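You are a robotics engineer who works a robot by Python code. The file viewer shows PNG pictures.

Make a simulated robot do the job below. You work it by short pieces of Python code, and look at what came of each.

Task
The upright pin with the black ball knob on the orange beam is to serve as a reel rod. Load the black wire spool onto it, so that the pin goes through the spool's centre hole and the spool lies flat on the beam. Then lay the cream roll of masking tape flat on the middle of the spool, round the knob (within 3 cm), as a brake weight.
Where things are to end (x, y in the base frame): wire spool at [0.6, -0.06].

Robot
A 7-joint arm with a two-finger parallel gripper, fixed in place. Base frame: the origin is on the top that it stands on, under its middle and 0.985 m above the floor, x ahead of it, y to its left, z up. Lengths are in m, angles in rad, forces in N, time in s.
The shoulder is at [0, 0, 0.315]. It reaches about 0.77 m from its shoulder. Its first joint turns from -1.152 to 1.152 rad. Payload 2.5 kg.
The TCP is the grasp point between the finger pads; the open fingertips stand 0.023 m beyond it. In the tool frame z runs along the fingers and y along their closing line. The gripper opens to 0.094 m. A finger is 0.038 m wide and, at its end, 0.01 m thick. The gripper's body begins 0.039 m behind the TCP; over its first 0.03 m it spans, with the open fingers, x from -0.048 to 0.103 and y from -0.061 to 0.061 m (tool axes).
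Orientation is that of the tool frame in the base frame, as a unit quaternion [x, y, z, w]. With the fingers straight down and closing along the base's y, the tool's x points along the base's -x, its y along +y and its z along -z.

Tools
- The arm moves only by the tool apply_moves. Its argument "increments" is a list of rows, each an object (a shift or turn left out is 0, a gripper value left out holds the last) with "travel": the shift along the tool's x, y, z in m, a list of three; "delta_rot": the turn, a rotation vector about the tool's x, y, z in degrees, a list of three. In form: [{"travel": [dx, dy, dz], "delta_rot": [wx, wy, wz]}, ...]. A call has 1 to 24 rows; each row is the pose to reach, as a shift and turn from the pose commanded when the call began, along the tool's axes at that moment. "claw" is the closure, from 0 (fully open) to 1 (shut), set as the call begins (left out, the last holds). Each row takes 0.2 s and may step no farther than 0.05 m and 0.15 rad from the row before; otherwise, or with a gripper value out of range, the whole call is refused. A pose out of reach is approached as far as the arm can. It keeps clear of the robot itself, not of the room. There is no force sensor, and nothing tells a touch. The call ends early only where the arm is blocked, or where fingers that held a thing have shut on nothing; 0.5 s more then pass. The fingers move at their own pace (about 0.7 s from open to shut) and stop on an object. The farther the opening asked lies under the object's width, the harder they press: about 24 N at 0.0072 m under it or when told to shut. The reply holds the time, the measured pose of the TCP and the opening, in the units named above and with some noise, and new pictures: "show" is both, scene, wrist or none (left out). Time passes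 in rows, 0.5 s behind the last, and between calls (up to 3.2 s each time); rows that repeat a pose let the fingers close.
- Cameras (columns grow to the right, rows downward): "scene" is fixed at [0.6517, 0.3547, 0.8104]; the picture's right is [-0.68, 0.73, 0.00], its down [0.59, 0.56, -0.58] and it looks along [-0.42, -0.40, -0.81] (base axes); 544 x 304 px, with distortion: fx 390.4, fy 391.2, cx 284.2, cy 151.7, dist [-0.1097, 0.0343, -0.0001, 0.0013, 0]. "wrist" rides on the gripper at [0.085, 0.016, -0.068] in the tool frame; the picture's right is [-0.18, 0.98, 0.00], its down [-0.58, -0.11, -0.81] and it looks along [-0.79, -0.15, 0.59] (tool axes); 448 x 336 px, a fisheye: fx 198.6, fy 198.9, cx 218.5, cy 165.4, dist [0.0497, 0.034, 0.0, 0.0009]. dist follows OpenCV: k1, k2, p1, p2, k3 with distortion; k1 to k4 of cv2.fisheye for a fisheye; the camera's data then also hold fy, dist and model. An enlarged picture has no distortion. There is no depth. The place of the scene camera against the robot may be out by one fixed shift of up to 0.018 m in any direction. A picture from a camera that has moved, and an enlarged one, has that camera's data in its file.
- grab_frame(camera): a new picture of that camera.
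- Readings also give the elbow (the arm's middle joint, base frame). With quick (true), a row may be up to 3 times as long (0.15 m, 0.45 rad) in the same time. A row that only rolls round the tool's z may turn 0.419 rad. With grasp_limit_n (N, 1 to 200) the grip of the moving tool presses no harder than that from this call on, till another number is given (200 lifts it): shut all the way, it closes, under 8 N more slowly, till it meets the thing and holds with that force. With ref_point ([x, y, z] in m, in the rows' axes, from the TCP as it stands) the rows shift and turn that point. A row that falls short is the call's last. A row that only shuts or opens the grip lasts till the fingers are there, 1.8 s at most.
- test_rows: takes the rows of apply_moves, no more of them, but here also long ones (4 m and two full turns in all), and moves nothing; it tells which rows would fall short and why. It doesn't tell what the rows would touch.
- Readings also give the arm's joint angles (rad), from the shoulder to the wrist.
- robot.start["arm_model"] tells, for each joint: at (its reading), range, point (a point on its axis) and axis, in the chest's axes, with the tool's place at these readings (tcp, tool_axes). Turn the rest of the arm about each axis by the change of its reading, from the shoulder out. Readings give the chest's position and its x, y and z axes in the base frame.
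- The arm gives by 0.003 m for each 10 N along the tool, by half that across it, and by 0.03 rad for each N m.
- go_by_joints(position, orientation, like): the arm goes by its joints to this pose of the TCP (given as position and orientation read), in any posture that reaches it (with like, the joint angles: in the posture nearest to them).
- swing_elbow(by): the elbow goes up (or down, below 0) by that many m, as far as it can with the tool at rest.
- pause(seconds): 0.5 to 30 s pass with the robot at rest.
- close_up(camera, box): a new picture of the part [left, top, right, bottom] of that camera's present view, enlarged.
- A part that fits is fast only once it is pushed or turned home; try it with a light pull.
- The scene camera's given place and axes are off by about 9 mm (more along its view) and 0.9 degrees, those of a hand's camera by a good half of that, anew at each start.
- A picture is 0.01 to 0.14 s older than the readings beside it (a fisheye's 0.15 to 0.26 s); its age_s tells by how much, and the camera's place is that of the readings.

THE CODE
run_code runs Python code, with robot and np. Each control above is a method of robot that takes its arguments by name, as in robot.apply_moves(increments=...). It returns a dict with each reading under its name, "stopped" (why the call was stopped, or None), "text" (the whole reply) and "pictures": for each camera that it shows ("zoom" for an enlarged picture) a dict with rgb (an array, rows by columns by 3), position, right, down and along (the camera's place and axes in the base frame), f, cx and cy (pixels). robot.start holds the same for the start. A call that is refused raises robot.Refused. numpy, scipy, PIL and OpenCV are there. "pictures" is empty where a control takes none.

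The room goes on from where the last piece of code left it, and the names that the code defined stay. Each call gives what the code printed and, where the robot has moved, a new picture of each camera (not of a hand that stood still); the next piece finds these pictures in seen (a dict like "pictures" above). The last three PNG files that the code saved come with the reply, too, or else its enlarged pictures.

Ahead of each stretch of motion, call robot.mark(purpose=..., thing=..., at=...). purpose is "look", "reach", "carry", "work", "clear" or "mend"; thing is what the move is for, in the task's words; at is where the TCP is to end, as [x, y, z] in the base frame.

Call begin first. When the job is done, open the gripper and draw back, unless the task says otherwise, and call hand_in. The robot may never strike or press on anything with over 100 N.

Request:
begin()

```text
The code runs in /workdir/runs/start0.
t: 0.0
position: [0.2814, -0.1664, 0.3064]
orientation: [0.0, 1.0, 0.0, -0.001]
grip_width: 0.0938
joint angles: [0.543, 0.099, 0.01, 2.021, -0.002, 1.023, -0.532]
elbow: [0.0478, -0.0274, 0.609]
chest position: [0.0003, -0.0006, 0.315]
chest axes: [[1.0, 0.0, 0.0], [0.0, 1.0, 0.0], [0.0, 0.0, 1.0]]
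at 0 s; pictures: scene, wrist
```

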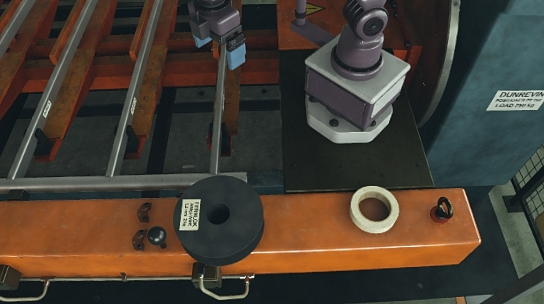

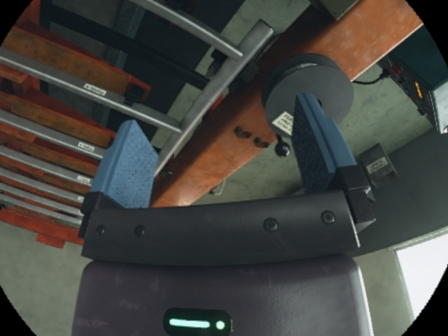

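```python
import json
s=robot.start
for k,v in s.items():
    if k!='pictures': print(k,v)
for c,p in s['pictures'].items():
    print(c,{k:v for k,v in p.items() if k!='rgb'})
from PIL import Image
def up(p,name,k=3):
    im=Image.fromarray(np.asarray(p['rgb']).astype('uint8')); im=im.resize((im.width*k,im.height*k),Image.LANCZOS); im.save(name)
up(s['pictures']['scene'],'scene.png')
up(s['pictures']['wrist'],'wrist.png')
z=robot.close_up(camera='scene',box=[120,160,280,280])
zp=z['pictures']['zoom']; print({k:v for k,v in zp.items() if k!='rgb'}, zp['rgb'].shape)
up(zp,'z1.png',2)
```

```text
stopped None
text t: 0.0
position: [0.2814, -0.1664, 0.3064]
orientation: [0.0, 1.0, 0.0, -0.001]
grip_width: 0.0938
joint angles: [0.543, 0.099, 0.01, 2.021, -0.002, 1.023, -0.532]
elbow: [0.0478, -0.0274, 0.609]
chest position: [0.0003, -0.0006, 0.315]
chest axes: [[1.0, 0.0, 0.0], [0.0, 1.0, 0.0], [0.0, 0.0, 1.0]]
t 0.0
position [0.2814, -0.1664, 0.3064]
orientation [0.0, 1.0, 0.0, -0.001]
grip_width 0.0938
joint angles [0.543, 0.099, 0.01, 2.021, -0.002, 1.023, -0.532]
elbow [0.0478, -0.0274, 0.609]
chest position [0.0003, -0.0006, 0.315]
chest axes [[1.0, 0.0, 0.0], [0.0, 1.0, 0.0], [0.0, 0.0, 1.0]]
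arm_model {'at': [0.54192, 0.09896, 0.00977, 2.02039, -0.00122, 1.02241, -0.53163], 'range': [[-1.11701, 1.11701], [-1.46608, 2.05949], [-2.56563, 2.56563], [0.03491, 2.56563], [-2.86234, 2.86234], [-2.00713, 2.00713], [-3.00197, 3.00197]], 'point': [[0.0, 0.0, -0.115], [0.0, 0.0, 0.0], [0.0076, -0.0046, 0.0896], [0.0488, -0.0291, 0.2959], [0.1317, -0.0779, 0.2691], [0.2818, -0.1661, 0.1628], [0.2818, -0.1661, 0.0988]], 'axis': [[0.0, 0.0, -1.0], [0.5159, 0.8567, 0.0], [0.0846, -0.0509, 0.9951], [0.5075, 0.8617, 0.001], [0.7355, -0.4326, -0.5214], [0.5069, 0.862, -0.0001], [-0.0001, 0.0, -1.0]], 'slides': [False, False, False, False, False, False, False], 'tcp': [0.2818, -0.1661, -0.0082], 'tool_axes': [[-1.0, 0.0001, 0.0001], [0.0001, 1.0, 0.0], [-0.0001, 0.0, -1.0]]}
scene {'position': array([0.6517, 0.3547, 0.8104]), 'right': array([-0.6827,  0.7307,  0.    ]), 'down': array([ 0.595 ,  0.5558, -0.5806]), 'along': array([-0.4243, -0.3964, -0.8142]), 'f': 390.4, 'cx': 284.2, 'cy': 151.7, 'fy': 391.2, 'dist': array([-1.097e-01,  3.430e-02, -1.000e-04,  1.300e-03,  0.000e+00]), 'model': 'radial', 'age_s': 0.048}
wrist {'position': array([ 0.1972, -0.1502,  0.3743]), 'right': array([ 0.1826,  0.9832, -0.0015]), 'down': array([ 0.5832, -0.107 ,  0.8053]), 'along': array([ 0.7916, -0.1479, -0.5929]), 'f': 198.6, 'cx': 218.5, 'cy': 165.4, 'fy': 198.9, 'dist': array([0.0497, 0.034 , 0.    , 0.0009]), 'model': 'fisheye', 'age_s': 0.212}
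{'position': array([0.6517, 0.3547, 0.8104]), 'right': array([-0.6827,  0.7307,  0.    ]), 'down': array([ 0.595 ,  0.5558, -0.5806]), 'along': array([-0.4243, -0.3964, -0.8142]), 'f': 968.2, 'cx': 487.5, 'cy': -20.7, 'age_s': 0.048} (307, 544, 3)
at 0 s; pictures: scene.png, wrist.png, z1.png
```

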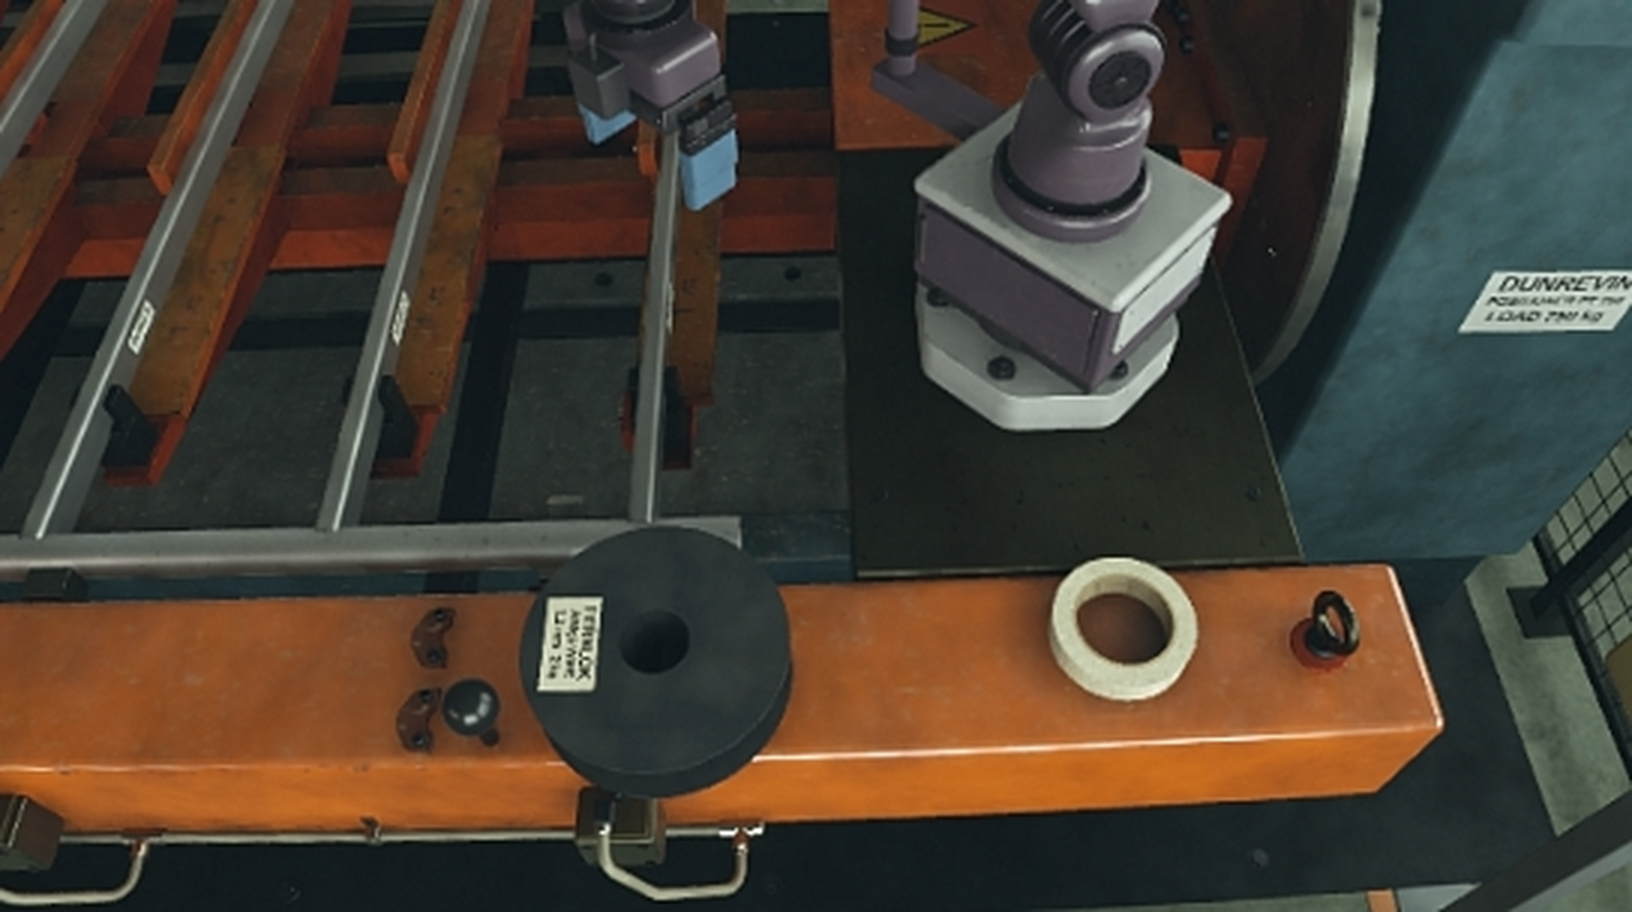

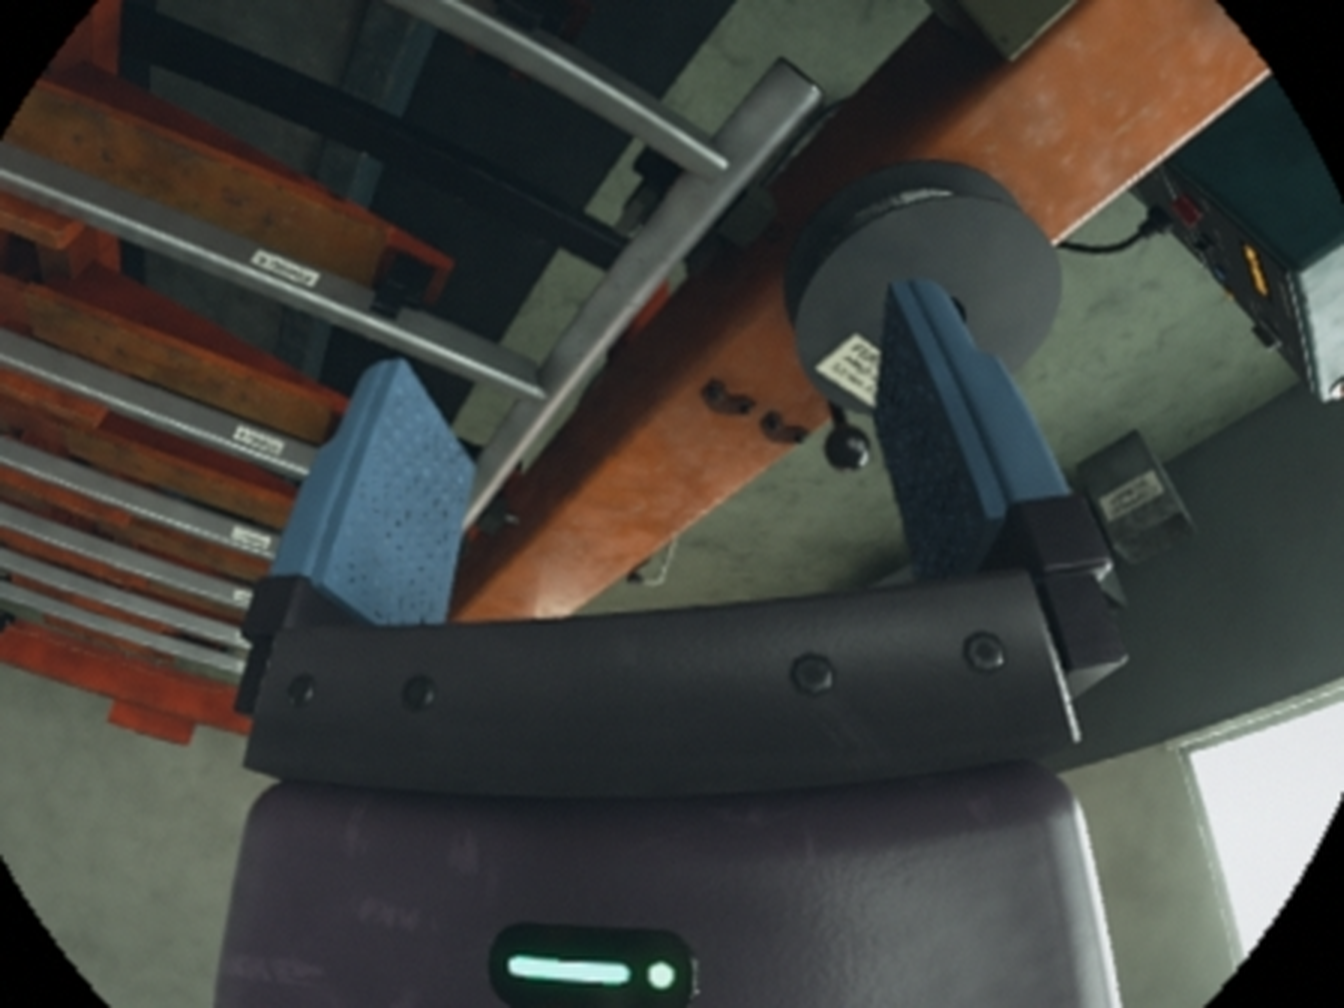

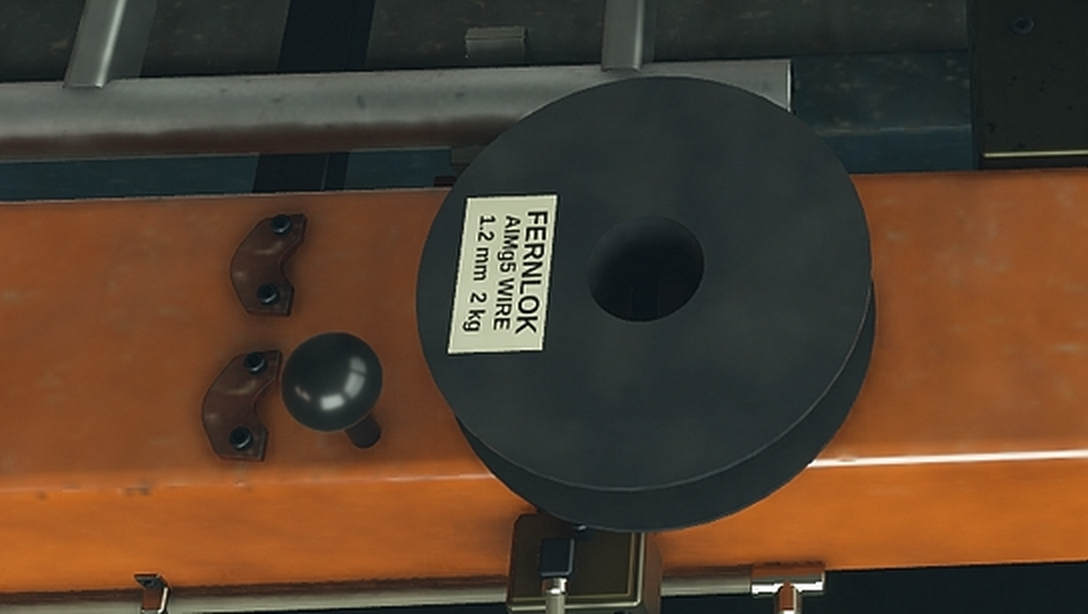

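```python
Z={}
def zoom(cam,box,name,k=2):
    z=robot.close_up(camera=cam,box=box)['pictures']['zoom']
    Z[name]=z; up(z,name+'.png',k)
    print(name,z['rgb'].shape,{a:(np.round(v,4).tolist()) for a,v in z.items() if a!='rgb'})
    return z
Z['z1']=zp
zoom('wrist',[225,40,365,175],'w1')
zoom('scene',[330,170,420,245],'s_tape')
zoom('scene',[120,195,190,260],'s_pin')
```

```text
w1 (448, 448, 3) {'position': [0.1972, -0.1502, 0.3743], 'right': [0.1826, 0.9832, -0.0015], 'down': [0.5832, -0.107, 0.8053], 'along': [0.7916, -0.1479, -0.5929], 'f': 473.0, 'cx': -15.7, 'cy': 408.5, 'age_s': 0.212}
s_tape (307, 544, 3) {'position': [0.6517, 0.3547, 0.8104], 'right': [-0.6827, 0.7307, 0.0], 'down': [0.595, 0.5558, -0.5806], 'along': [-0.4243, -0.3964, -0.8142], 'f': 1568.2, 'cx': -97.9, 'cy': -73.7, 'age_s': 0.048}
s_pin (307, 544, 3) {'position': [0.6517, 0.3547, 0.8104], 'right': [-0.6827, 0.7307, 0.0], 'down': [0.595, 0.5558, -0.5806], 'along': [-0.4243, -0.3964, -0.8142], 'f': 1773.4, 'cx': 872.0, 'cy': -198.2, 'age_s': 0.048}
at 0 s; pictures: w1.png, s_tape.png, s_pin.png
```

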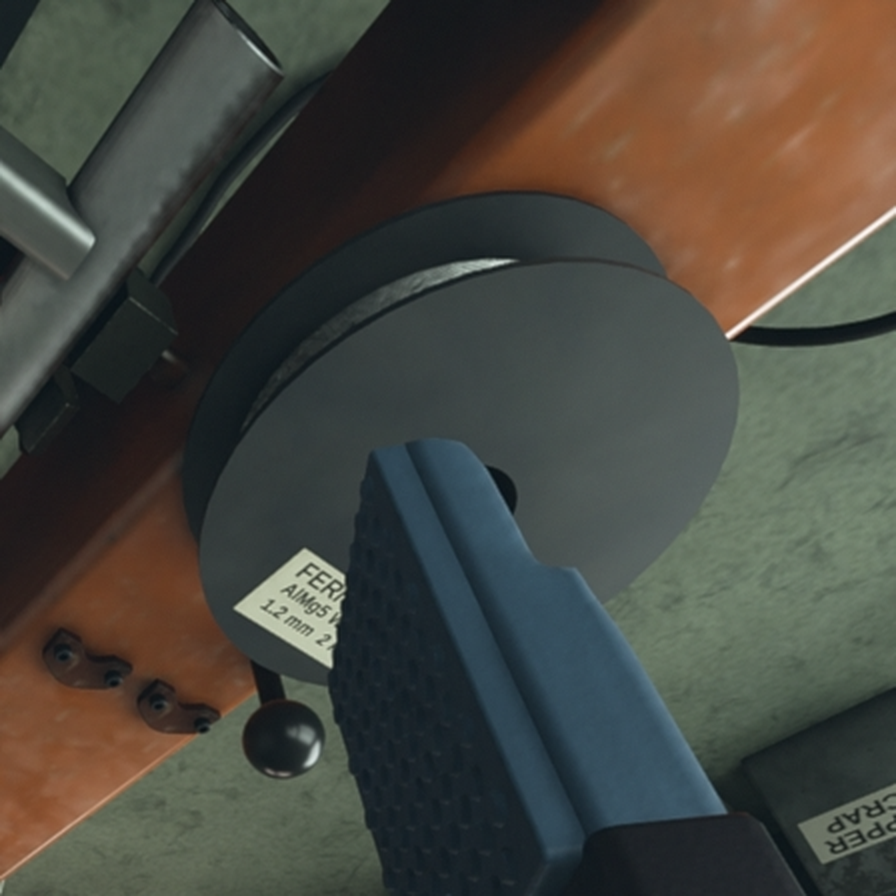

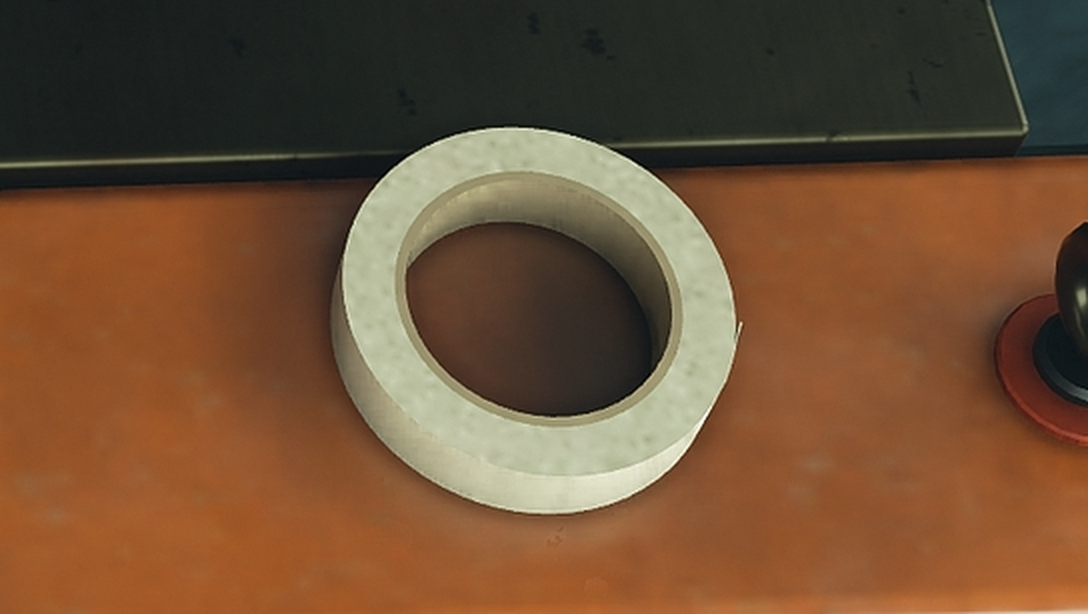

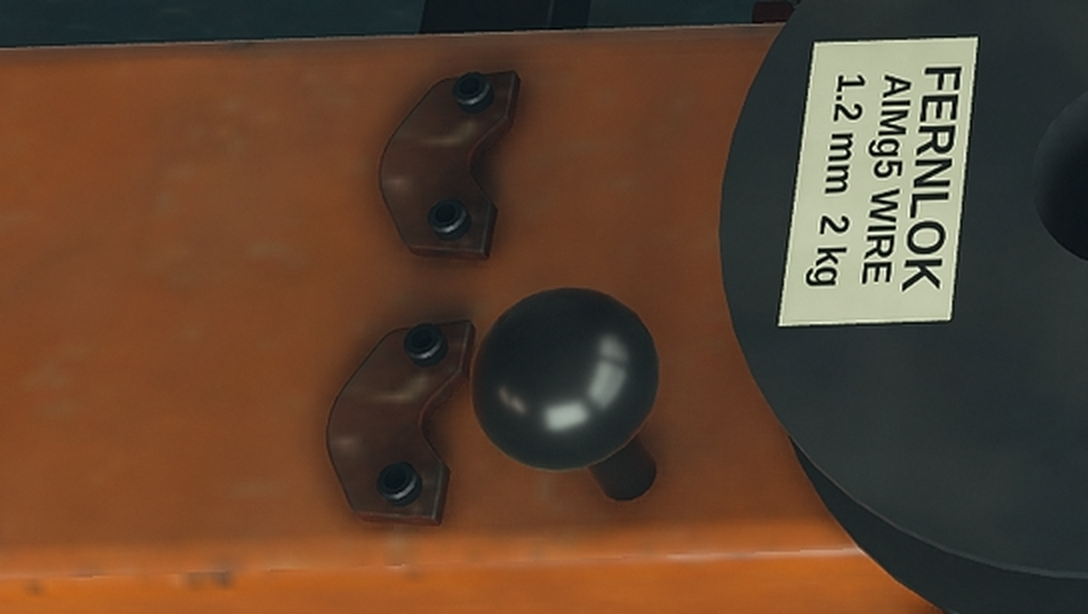

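```python
import cv2
from scipy.spatial.transform import Rotation as Rot
from scipy.optimize import least_squares
def ray(p,u,v):
    K=np.array([[p['f'],0,p['cx']],[0,p.get('fy',p['f']),p['cy']],[0,0,1.]])
    m=p.get('model')
    pt=np.array([[[u,v]]],float)
    if m=='fisheye': x,y=cv2.fisheye.undistortPoints(pt,K,np.array(p['dist'],float))[0,0]
    elif m: x,y=cv2.undistortPoints(pt,K,np.array(p['dist'],float))[0,0]
    else: x,y=(u-p['cx'])/p['f'],(v-p['cy'])/p['f']
    d=x*np.array(p['right'])+y*np.array(p['down'])+np.array(p['along'])
    return np.array(p['position']),d/np.linalg.norm(d)
def proj(p,X):
    X=np.atleast_2d(X)-np.array(p['position'])
    c=np.stack([X@p['right'],X@p['down'],X@p['along']],1)
    K=np.array([[p['f'],0,p['cx']],[0,p.get('fy',p['f']),p['cy']],[0,0,1.]])
    m=p.get('model')
    if m=='fisheye':
        r=np.hypot(c[:,0],c[:,1]); th=np.arctan2(r,c[:,2]); k=p['dist']
        td=th*(1+k[0]*th**2+k[1]*th**4+k[2]*th**6+k[3]*th**8)
        return np.stack([K[0,0]*td*c[:,0]/r+K[0,2],K[1,1]*td*c[:,1]/r+K[1,2]],1)
    elif m: return cv2.projectPoints(c,np.zeros(3),np.zeros(3),K,np.array(p['dist'],float))[0][:,0]
    return np.stack([p['f']*c[:,0]/c[:,2]+p['cx'],p['f']*c[:,1]/c[:,2]+p['cy']],1)
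def tri(*rs):
    A=np.zeros((3,3));b=np.zeros(3)
    for o,d in rs:
        M=np.eye(3)-np.outer(d,d);A+=M;b+=M@o
    X=np.linalg.solve(A,b)
    return X,[round(float(np.linalg.norm(np.cross(X-o,d))),4) for o,d in rs]
def onz(p,u,v,z):
    o,d=ray(p,u,v);return o+d*(z-o[2])/d[2]
def h(u,v,k=2): return ((u+.5)/k-.5,(v+.5)/k-.5)
np.set_printoptions(precision=4,suppress=True)
pairs={'knob':((565,378),(284,739)),'lab1':((814,43),(234,607)),'lab2':((978,37),(305,548)),
's1':((470,90),(64,656)),'s2':((448,216),(113,680)),'s3':((424,343),(158,706)),'s4':((397,482),(202,727))}
for k,(a,b) in pairs.items():
    print(k,tri(ray(Z['s_pin'],*h(*a)),ray(Z['w1'],*h(*b))))
for z in (0,-0.01,-0.02): print('pinbase',onz(Z['s_pin'],*h(628,474),z))
```

```text
knob (array([ 0.5955, -0.0602,  0.0502]), [0.0037, 0.0037])
lab1 (array([ 0.5022, -0.0888,  0.0474]), [0.0038, 0.0038])
lab2 (array([ 0.4739, -0.0609,  0.0481]), [0.0037, 0.0037])
s1 (array([ 0.5622, -0.1687,  0.0021]), [0.0035, 0.0035])
s2 (array([ 0.5864, -0.1439,  0.0012]), [0.0036, 0.0036])
s3 (array([ 0.6104, -0.1195,  0.0025]), [0.0031, 0.0031])
s4 (array([ 0.6351, -0.0947,  0.0013]), [0.0036, 0.0036])
pinbase [ 0.5979 -0.0605  0.    ]
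pinbase [ 0.5973 -0.0656 -0.01  ]
pinbase [ 0.5966 -0.0707 -0.02  ]
at 0 s; pictures: none, as the robot has not moved
```

```python
def upg(p,name,k=2,g=0.55):
    a=(255*(np.asarray(p['rgb'])/255.)**g).astype('uint8')
    im=Image.fromarray(a); im=im.resize((im.width*k,im.height*k),Image.LANCZOS); im.save(name)
zoom('scene',[168,170,272,272],'s_spool'); upg(Z['s_spool'],'s_spool.png',3)
zoom('scene',[190,190,246,240],'s_hole'); upg(Z['s_hole'],'s_hole.png',2,0.45)
zoom('scene',[175,0,265,80],'s_grip'); upg(Z['s_grip'],'s_grip.png',3,0.7)
```

```text
s_spool (307, 544, 3) {'position': [0.6517, 0.3547, 0.8104], 'right': [-0.6827, 0.7307, 0.0], 'down': [0.595, 0.5558, -0.5806], 'along': [-0.4243, -0.3964, -0.8142], 'f': 1149.0, 'cx': 464.5, 'cy': -53.8, 'age_s': 0.048}
s_hole (307, 544, 3) {'position': [0.6517, 0.3547, 0.8104], 'right': [-0.6827, 0.7307, 0.0], 'down': [0.595, 0.5558, -0.5806], 'along': [-0.4243, -0.3964, -0.8142], 'f': 2355.1, 'cx': 675.3, 'cy': -231.1, 'age_s': 0.048}
s_grip (307, 544, 3) {'position': [0.6517, 0.3547, 0.8104], 'right': [-0.6827, 0.7307, 0.0], 'down': [0.595, 0.5558, -0.5806], 'along': [-0.4243, -0.3964, -0.8142], 'f': 1437.5, 'cx': 513.9, 'cy': 571.7, 'age_s': 0.048}
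at 0 s; pictures: s_spool.png, s_hole.png, s_grip.png
```

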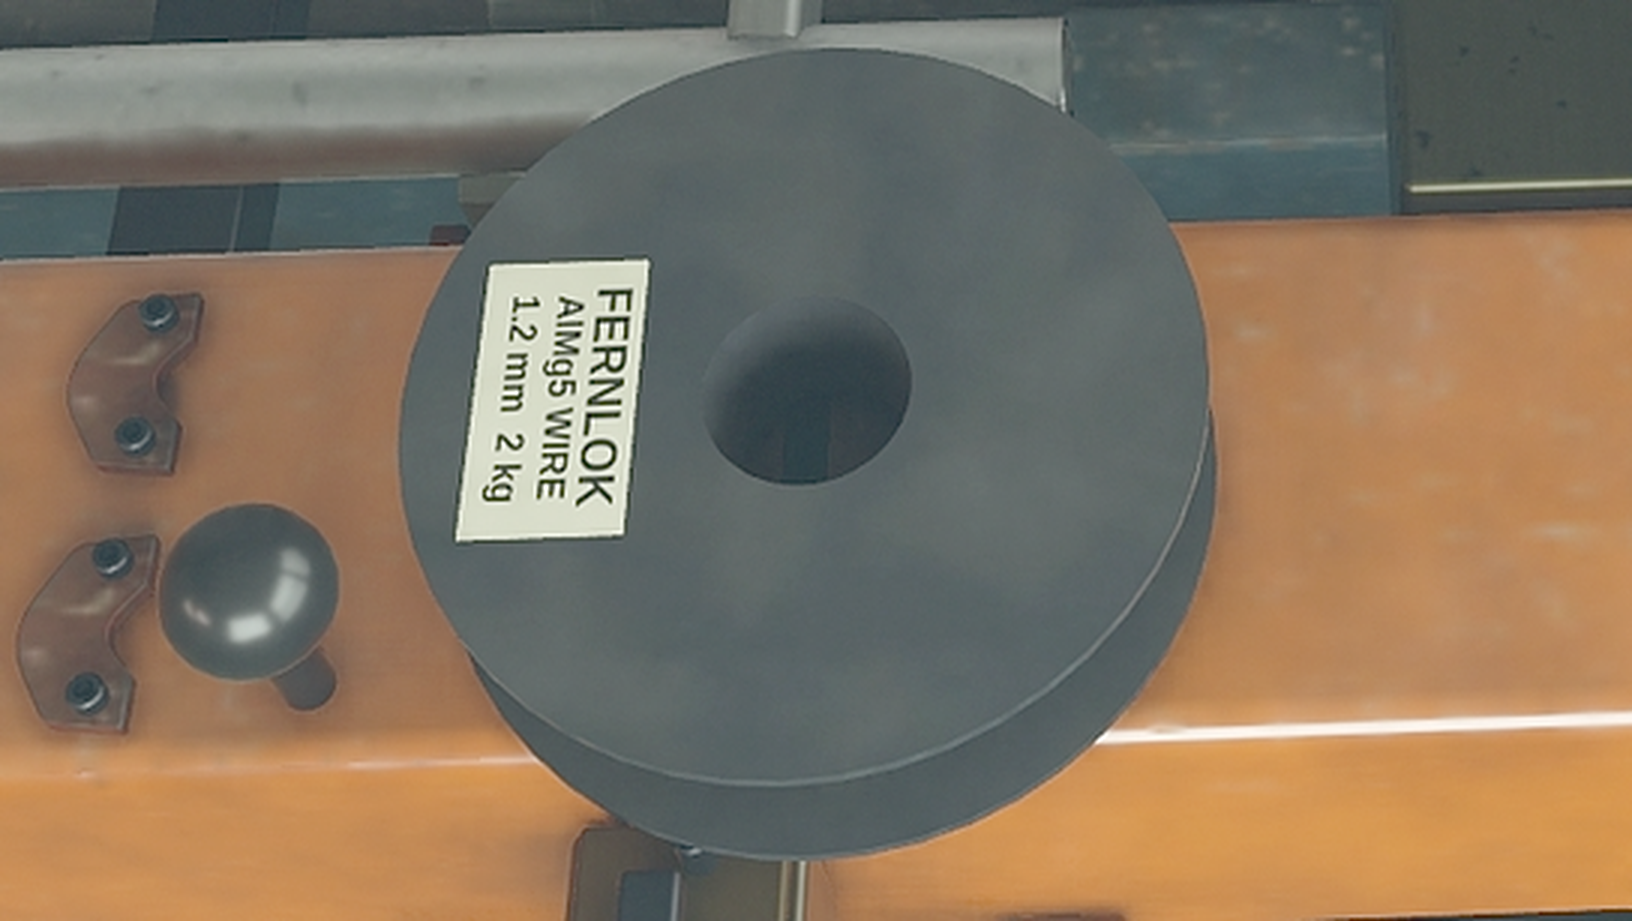

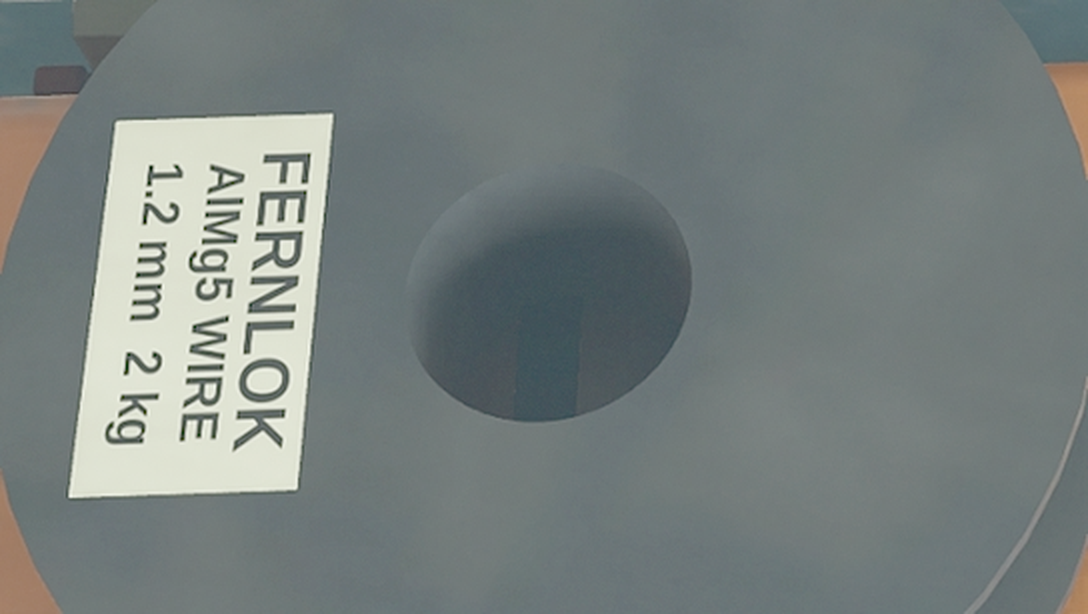

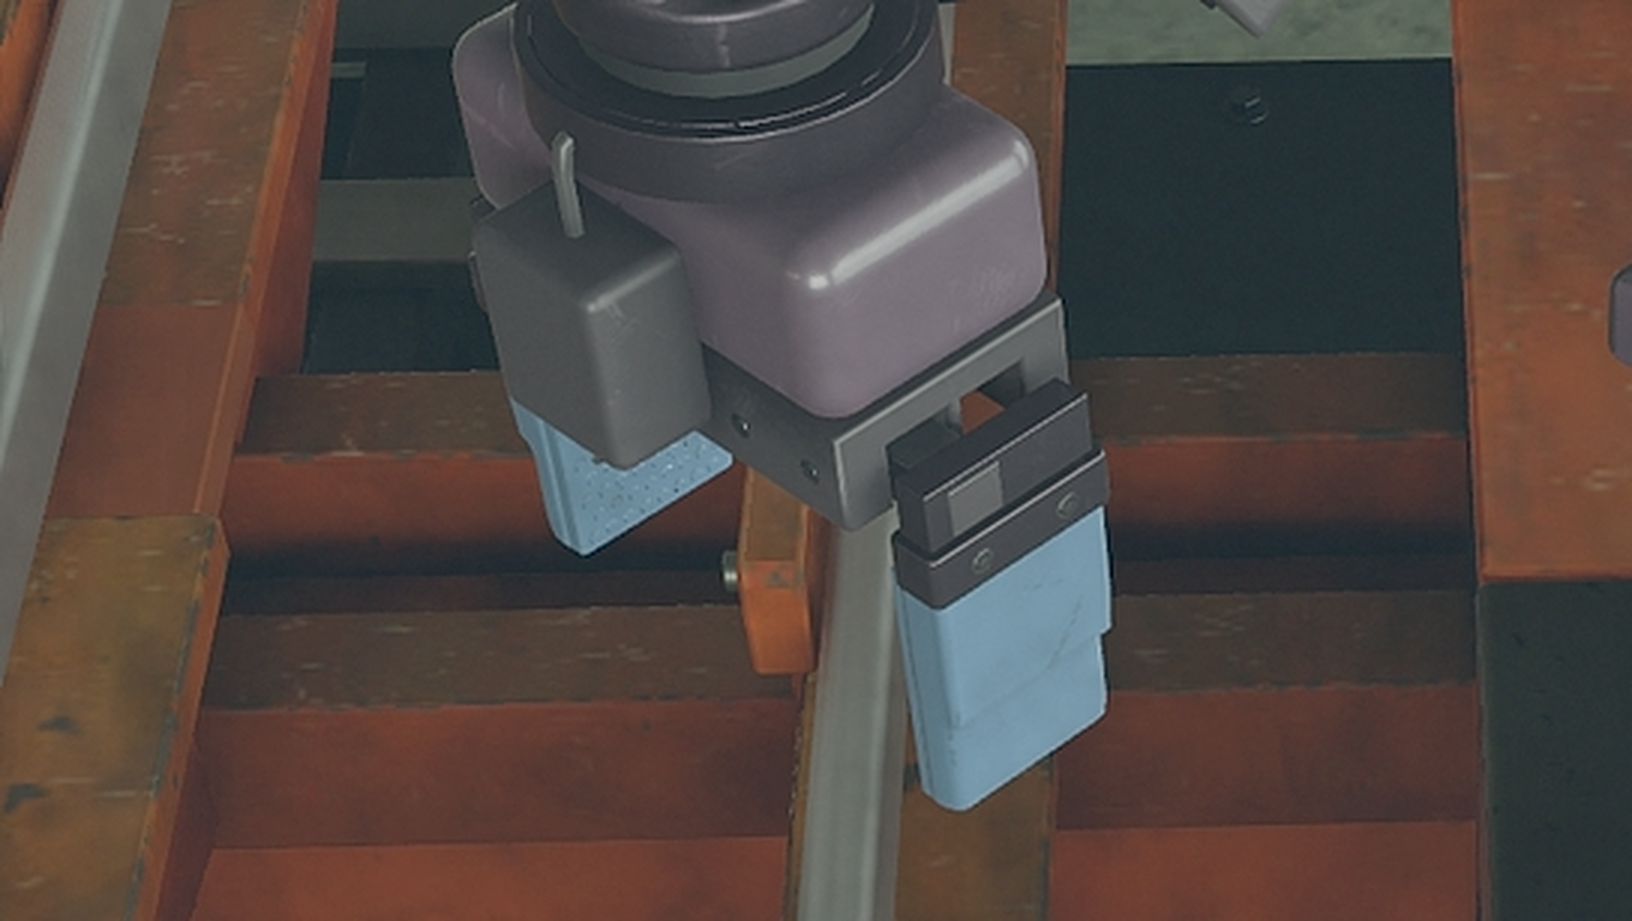

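```python
def circ(P):
    P=np.array(P)[:,:2]
    A=np.c_[2*P,np.ones(len(P))];s=np.linalg.lstsq(A,(P**2).sum(1),rcond=None)[0]
    r=np.sqrt(s[2]+s[0]**2+s[1]**2);return s[:2],round(float(r),4),round(float(np.std(np.linalg.norm(P-s[:2],axis=1))),5)
top=[(840,47),(590,121),(470,235),(399,440),(430,590),(560,735),(770,782),(1000,722),(1150,572),(1209,385),(1172,222),(1060,108)]
bot=[(480,680),(537,757),(640,826),(790,861),(950,835),(1098,740),(1180,625),(1217,475)]
hole=[(408,305),(440,385),(530,422),(620,400),(692,280),(660,196),(570,165)]
wtop=[(200,555),(240,432),(330,330),(450,277),(570,260),(668,278),(728,342),(738,400),(700,510),(610,600),(250,657)]
wbot=[(183,490),(215,385),(300,278),(400,217),(510,191),(600,207),(660,265)]
for z in (0.04,0.045,0.05):
    print(z,'top',circ([onz(Z['s_spool'],*h(*a,3),z) for a in top]),'hole',circ([onz(Z['s_hole'],*h(*a),z) for a in hole]),'wtop',circ([onz(Z['w1'],*h(*a),z) for a in wtop]))
for z in (-0.015,-0.01,-0.005,0):
    print(z,'bot',circ([onz(Z['s_spool'],*h(*a,3),z) for a in bot]),'wbot',circ([onz(Z['w1'],*h(*a),z) for a in wbot]))
S=s['pictures']['scene']
for nm,pts in {'near':[(100,602),(500,592),(830,584),(1380,565)],'far':[(0,771),(500,764),(800,757),(1430,724)]}.items():
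    print(nm,[onz(S,*h(*a,3),-0.008) for a in pts])
tt=[(520,127),(400,163),(343,270),(380,380),(470,455),(570,476),(690,430),(737,320),(700,220),(620,152)]
ti=[(530,180),(440,205),(406,280),(450,370),(555,416),(640,385),(671,310),(625,220)]
tb=[(332,310),(370,420),(460,495),(560,514),(660,480)]
for z in (0.012,0.016,0.02): print('tape',z,circ([onz(Z['s_tape'],*h(*a),z) for a in tt]),circ([onz(Z['s_tape'],*h(*a),z) for a in ti]))
for z in (-0.012,-0.008,-0.004): print('tapeb',z,circ([onz(Z['s_tape'],*h(*a),z) for a in tb]))
o,d1=ray(Z['s_pin'],*h(472,378));o,d2=ray(Z['s_pin'],*h(658,378))
print('knob D',np.arccos(d1@d2)*np.linalg.norm(o-[0.5955,-0.06,0.05]))
# fingers
for pt in ([0.2816+0.019,-0.1664-0.047,0.3064-0.023],[0.2816-0.019,-0.1664-0.047,0.3064-0.023],[0.2816+0.019,-0.1664+0.057,0.3064-0.023],[0.2816-0.019,-0.1664+0.057,0.3064-0.023]):
    print((proj(Z['s_grip'],pt)+.5)*3-.5)
```

```text
0.04 top (array([ 0.4709, -0.0125]), 0.0996, 0.00049) hole (array([ 0.4705, -0.012 ]), 0.0257, 0.00027) wtop (array([0.472 , 0.0001]), 0.1019, 0.00141)
0.045 top (array([ 0.4721, -0.0101]), 0.099, 0.00048) hole (array([ 0.4717, -0.0096]), 0.0255, 0.00027) wtop (array([ 0.4679, -0.0022]), 0.1004, 0.00139)
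0.05 top (array([ 0.4733, -0.0077]), 0.0983, 0.00048) hole (array([ 0.4729, -0.0073]), 0.0254, 0.00027) wtop (array([ 0.4638, -0.0044]), 0.0989, 0.00137)
-0.015 bot (array([ 0.4709, -0.0128]), 0.0989, 0.00033) wbot (array([0.4747, 0.0025]), 0.102, 0.00083)
-0.01 bot (array([ 0.472 , -0.0105]), 0.0983, 0.00033) wbot (array([0.4711, 0.0005]), 0.1007, 0.00082)
-0.005 bot (array([ 0.4731, -0.0083]), 0.0978, 0.00033) wbot (array([ 0.4676, -0.0014]), 0.0993, 0.00081)
0 bot (array([ 0.4742, -0.0061]), 0.0972, 0.00033) wbot (array([ 0.464 , -0.0034]), 0.098, 0.0008)
near [array([ 0.7567, -0.3969, -0.008 ]), array([ 0.5165, -0.1598, -0.008 ]), array([ 0.3294,  0.0278, -0.008 ]), array([ 0.0104,  0.3468, -0.008 ])]
far [array([ 0.8825, -0.3178, -0.008 ]), array([ 0.6051, -0.0444, -0.008 ]), array([ 0.4488,  0.1115, -0.008 ]), array([ 0.1092,  0.4448, -0.008 ])]
tape 0.012 (array([0.2058, 0.2237]), 0.0553, 0.00019) (array([0.2058, 0.2234]), 0.0373, 0.00036)
tape 0.016 (array([0.208 , 0.2244]), 0.055, 0.00019) (array([0.2081, 0.224 ]), 0.0371, 0.00036)
tape 0.02 (array([0.2103, 0.225 ]), 0.0547, 0.00019) (array([0.2103, 0.2247]), 0.0369, 0.00036)
tapeb -0.012 (array([0.2055, 0.2243]), 0.0557, 0.00032)
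tapeb -0.008 (array([0.2077, 0.2249]), 0.0555, 0.00032)
tapeb -0.004 (array([0.2099, 0.2255]), 0.0552, 0.00032)
knob D 0.040218438665633335
[[600.931  542.0569]]
[[756.0032 446.1592]]
[[980.0448 805.6648]]
[[1135.4772  699.2245]]
at 0 s; pictures: none, as the robot has not moved
```

```python
zoom('wrist',[75,110,185,220],'wf_l'); upg(Z['wf_l'],'wf_l.png',2,0.7)
zoom('wrist',[270,85,385,200],'wf_r'); upg(Z['wf_r'],'wf_r.png',2,0.55)
zoom('wrist',[70,50,385,300],'wf_all'); upg(Z['wf_all'],'wf_all.png',3,0.6)
```

```text
wf_l (448, 448, 3) {'position': [0.1972, -0.1502, 0.3743], 'right': [0.1826, 0.9832, -0.0015], 'down': [0.5832, -0.107, 0.8053], 'along': [0.7916, -0.1479, -0.5929], 'f': 647.8, 'cx': 558.2, 'cy': 225.4, 'age_s': 0.212}
wf_r (448, 448, 3) {'position': [0.1972, -0.1502, 0.3743], 'right': [0.1826, 0.9832, -0.0015], 'down': [0.5832, -0.107, 0.8053], 'along': [0.7916, -0.1479, -0.5929], 'f': 544.9, 'cx': -144.7, 'cy': 307.7, 'age_s': 0.212}
wf_all (448, 448, 3) {'position': [0.1972, -0.1502, 0.3743], 'right': [0.1826, 0.9832, -0.0015], 'down': [0.5832, -0.107, 0.8053], 'along': [0.7916, -0.1479, -0.5929], 'f': 202.2, 'cx': 205.6, 'cy': 206.5, 'age_s': 0.212}
at 0 s; pictures: wf_l.png, wf_r.png, wf_all.png
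```

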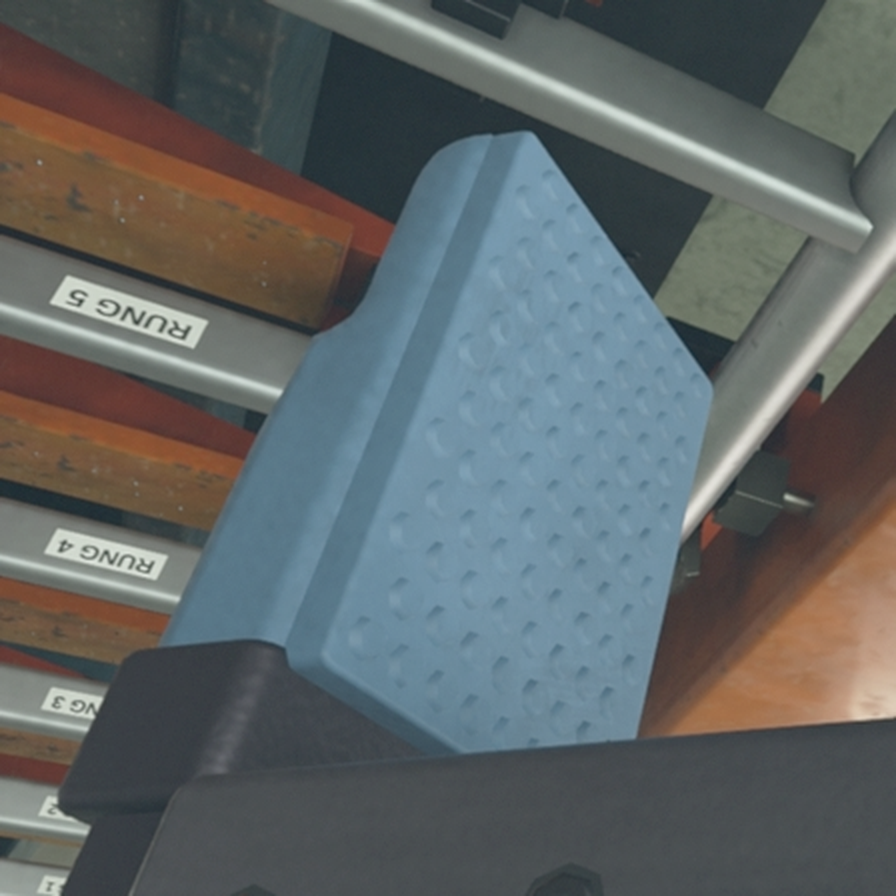

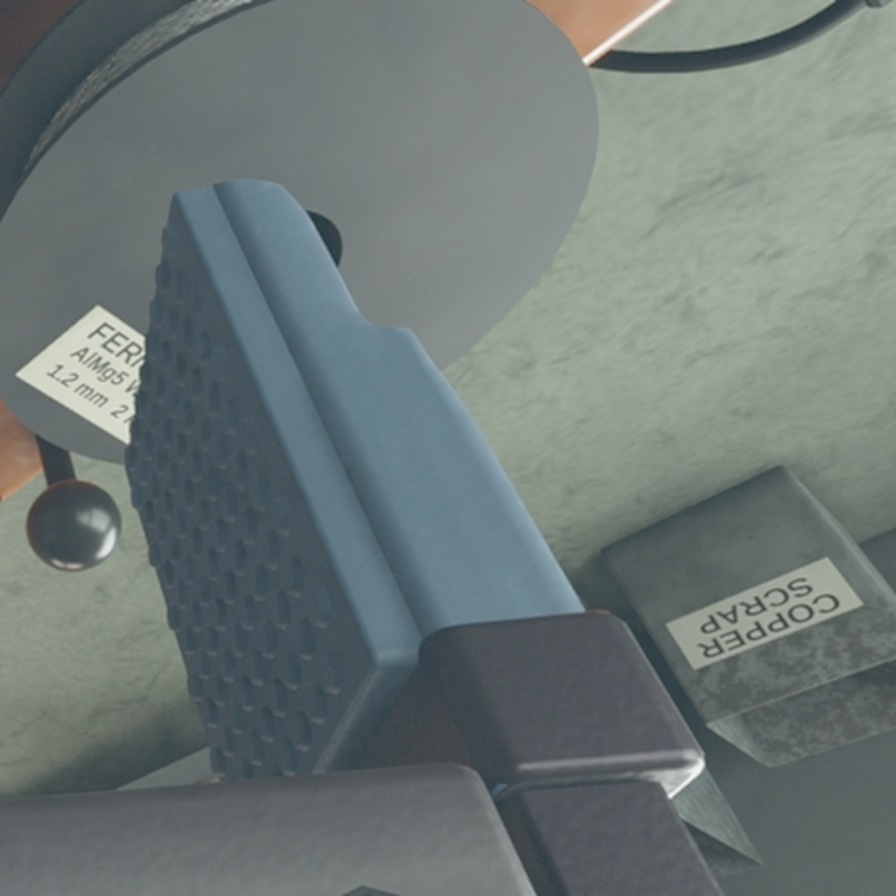

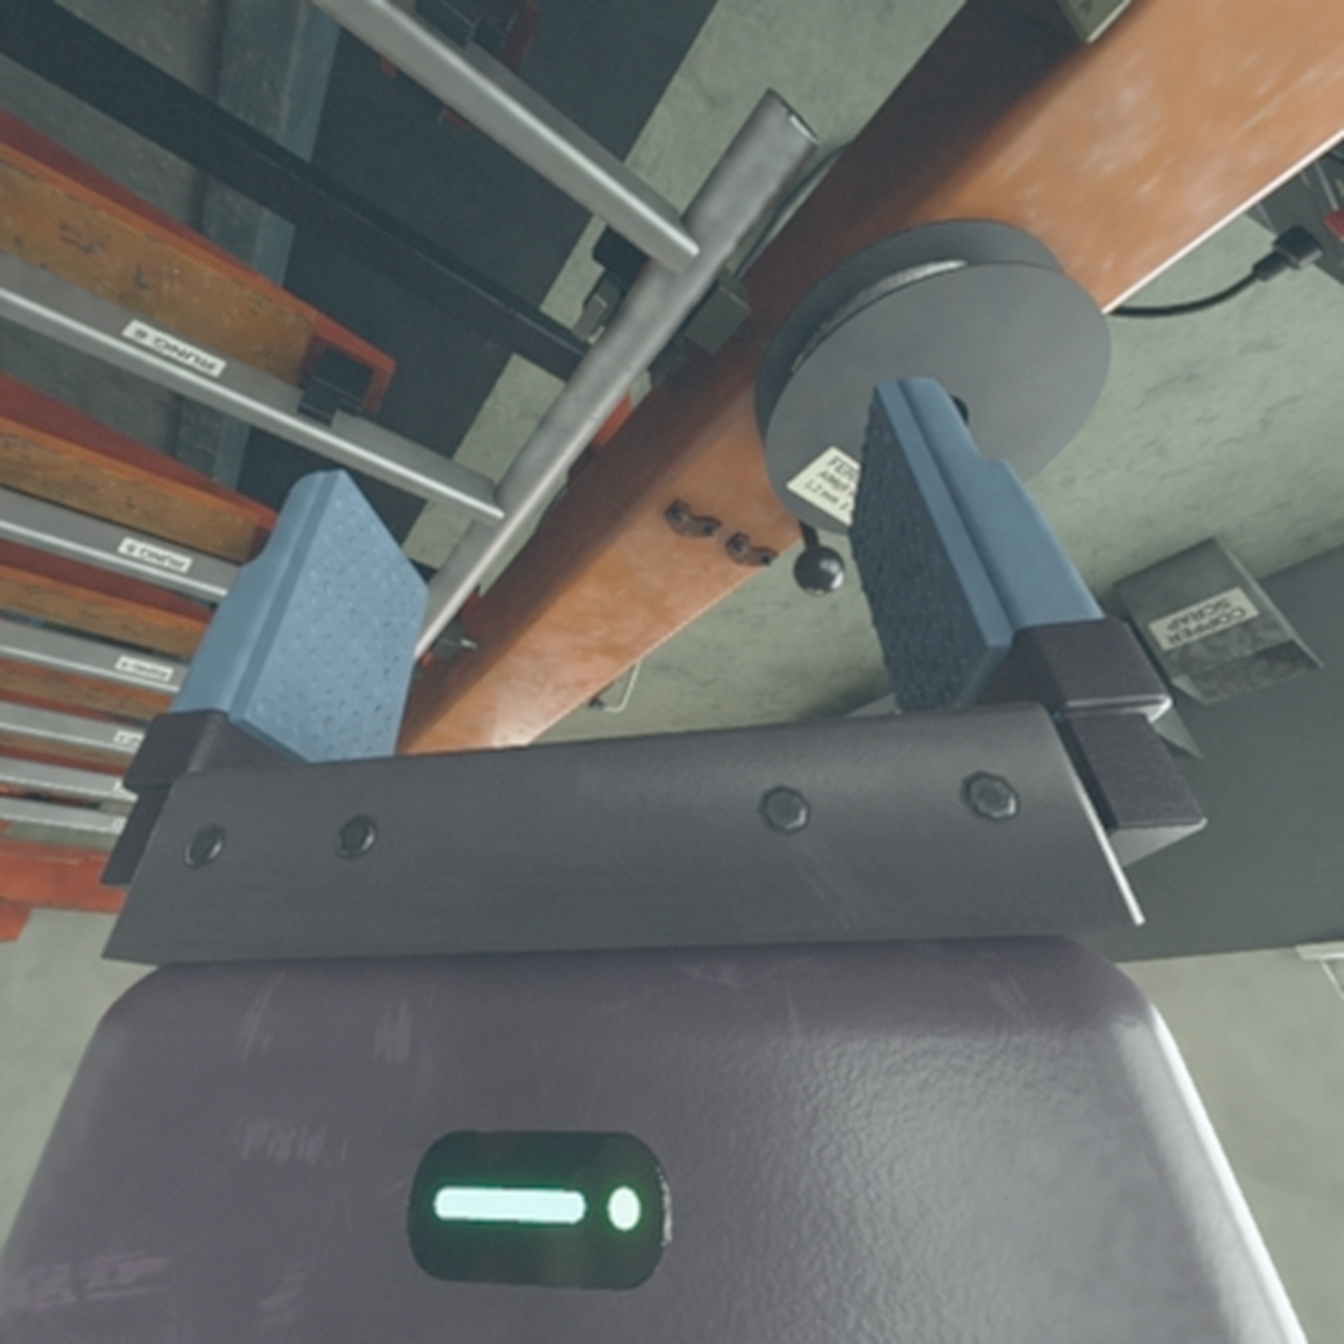

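```python
p0=np.array(s['position']);R0=Rot.from_quat(s['orientation']).as_matrix()
W=s['pictures']['wrist']
camT=R0.T@(W['position']-p0); camR=R0.T@np.stack([W['right'],W['down'],W['along']],1)
print(camT,camR)
def toolcam(p,dt=np.zeros(3),dr=np.zeros(3)):
    q=dict(p);Rm=Rot.from_rotvec(dr).as_matrix()@camR
    q['position']=camT+dt;q['right'],q['down'],q['along']=Rm.T;return q
fobs=[('wf_l',(531,131),(1,-1,0)),('wf_l',(714,388),(-1,-1,0)),('wf_l',(323,663),(1,-1,1)),
('wf_r',(174,193),(1,1,0)),('wf_r',(127,465),(-1,1,0)),('wf_r',(376,661),(1,1,1))]
def fres(dt,dr,hw,zb,ho=0.047,zt=0.023):
    r=[]
    for n,uv,(a,b,c) in fobs:
        r+=list(proj(toolcam(Z[n],dt,dr),[a*hw,b*ho,zb if c else zt])[0]-h(*uv))
    return np.array(r)
print(fres(np.zeros(3),np.zeros(3),0.019,-0.023))
f=lambda x:np.r_[fres(x[:3],x[3:6],x[6],x[7]),x[:3]/0.003,x[3:6]/0.006,(x[6]-0.019)/0.0005,(x[7]+0.023)/0.005]
r=least_squares(f,np.r_[np.zeros(6),0.019,-0.023]);print(r.x,r.fun)

def Rdown(yaw):
    return Rot.from_euler('z',yaw,degrees=True).as_matrix()@np.diag([-1.,1,-1])
cmd={'p':np.array([0.2818,-0.1661,0.3068]),'R':Rdown(0)}
def mkrows(poses):
    return [{'travel':(cmd['R'].T@(p-cmd['p'])).tolist(),'delta_rot':Rot.from_matrix(cmd['R'].T@R).as_rotvec(degrees=True).tolist()} for p,R in poses]
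u=np.array([-1,1,0])/2**.5
R45=Rdown(45)
t=robot.test_rows(increments=mkrows([(np.array([0.428,0.037,0.13]),R45),(np.array([0.428,0.037,0.05]),R45),(np.array([0.428,0.037,0.16]),R45),(np.array([0.558,-0.02,0.16]),R45),(np.array([0.564,-0.024,0.07]),R45),(np.array([0.564,-0.024,0.15]),R45),(np.array([0.177,0.256,0.1]),R45),(np.array([0.177,0.256,0.02]),R45)]))
print(t['text'])
```

```text
[ 0.0843  0.0162 -0.0677] [[-0.1826 -0.5816 -0.7928]
 [ 0.9832 -0.107  -0.1479]
 [ 0.0011 -0.8065  0.5913]]
[ 10.204   -0.1752   8.4975   3.4417  26.0178 -41.6098  -2.9103   3.6876
  -3.1011   7.374  -19.94   -32.6914]
[-0.0023  0.0003  0.0022 -0.0033 -0.0061  0.0042  0.0181 -0.0278] [ 0.4678  0.2415 -0.3492  0.071  -0.0023 -0.5238 -0.4984 -0.681  -0.3572
  0.7745  0.4139  0.3512 -0.7769  0.0893  0.7392 -0.5438 -1.0132  0.6967
 -1.8289 -0.9601]
every row is in reach
at 0 s; pictures: scene, wrist
```

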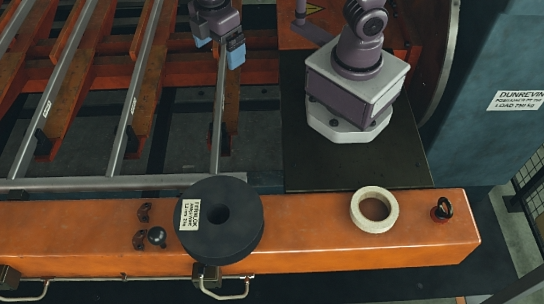

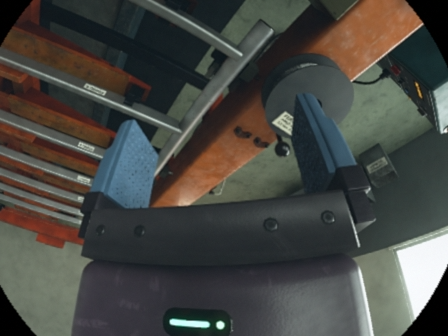

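```python
from scipy.spatial.transform import Slerp
from math import comb
def path(ctrl,R1=None,n=None,step=0.04):
    P=np.array([cmd['p']]+[np.array(c,float) for c in ctrl]);m=len(P)-1
    tt=np.linspace(0,1,400)
    C=sum(comb(m,i)*((tt**i)*(1-tt)**(m-i))[:,None]*P[i] for i in range(m+1))
    L=np.r_[0,np.cumsum(np.linalg.norm(np.diff(C,axis=0),axis=1))]
    if R1 is None:R1=cmd['R']
    ang=Rot.from_matrix(cmd['R'].T@R1).magnitude()
    if n is None:n=int(max(2,np.ceil(1.5*L[-1]/step),np.ceil(1.5*ang/0.13)))
    sl=Slerp([0,1],Rot.from_matrix([cmd['R'],R1]));out=[]
    for i in range(1,n+1):
        a=i/n;a=3*a*a-2*a**3
        out.append((np.array([np.interp(a*L[-1],L,C[:,k]) for k in range(3)]),sl(min(a,1)).as_matrix()))
    return out
def go(poses,**kw):
    r=robot.apply_moves(increments=[dict(x,**({'claw':kw['claw']} if 'claw' in kw else {})) if False else x for x in mkrows(poses)],**kw)
    cmd['p'],cmd['R']=poses[-1][0].copy(),poses[-1][1].copy()
    print(r['text'],'\nstopped',r['stopped'],'cmd',cmd['p'],'err',np.array(r['position'])-cmd['p'])
    return r
robot.mark(purpose='reach',thing='black wire spool',at=[0.428,0.037,0.055])
r1=go(path([[0.428,0.037,0.27],[0.428,0.037,0.135]],R45))
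zoom('wrist',[60,0,300,215],'a_all'); upg(Z['a_all'],'a_all.png',3,0.6)
```

```text
t: 3.1
position: [0.4272, 0.0368, 0.1334]
orientation: [-0.382, 0.924, 0.0, 0.002]
grip_width: 0.0938
joint angles: [0.099, 0.738, 0.243, 1.738, -0.253, 0.691, -0.506]
elbow: [0.2214, -0.0172, 0.5202]
joints allow a turn about the tool's z of: [4.538, -3.142]
chest position: [0.0003, -0.0006, 0.315]
chest axes: [[1.0, 0.0, 0.0], [0.0, 1.0, 0.0], [0.0, 0.0, 1.0]] 
stopped None cmd [0.428 0.037 0.135] err [-0.0008 -0.0002 -0.0016]
a_all (448, 448, 3) {'position': [0.3568, -0.0122, 0.2029], 'right': [-0.5627, 0.8267, -0.0006], 'down': [0.4854, 0.331, 0.8092], 'along': [0.6692, 0.4549, -0.5876], 'f': 257.5, 'cx': 311.0, 'cy': 346.4, 'age_s': 0.226}
at 3 s; pictures: scene, wrist, a_all.png
```

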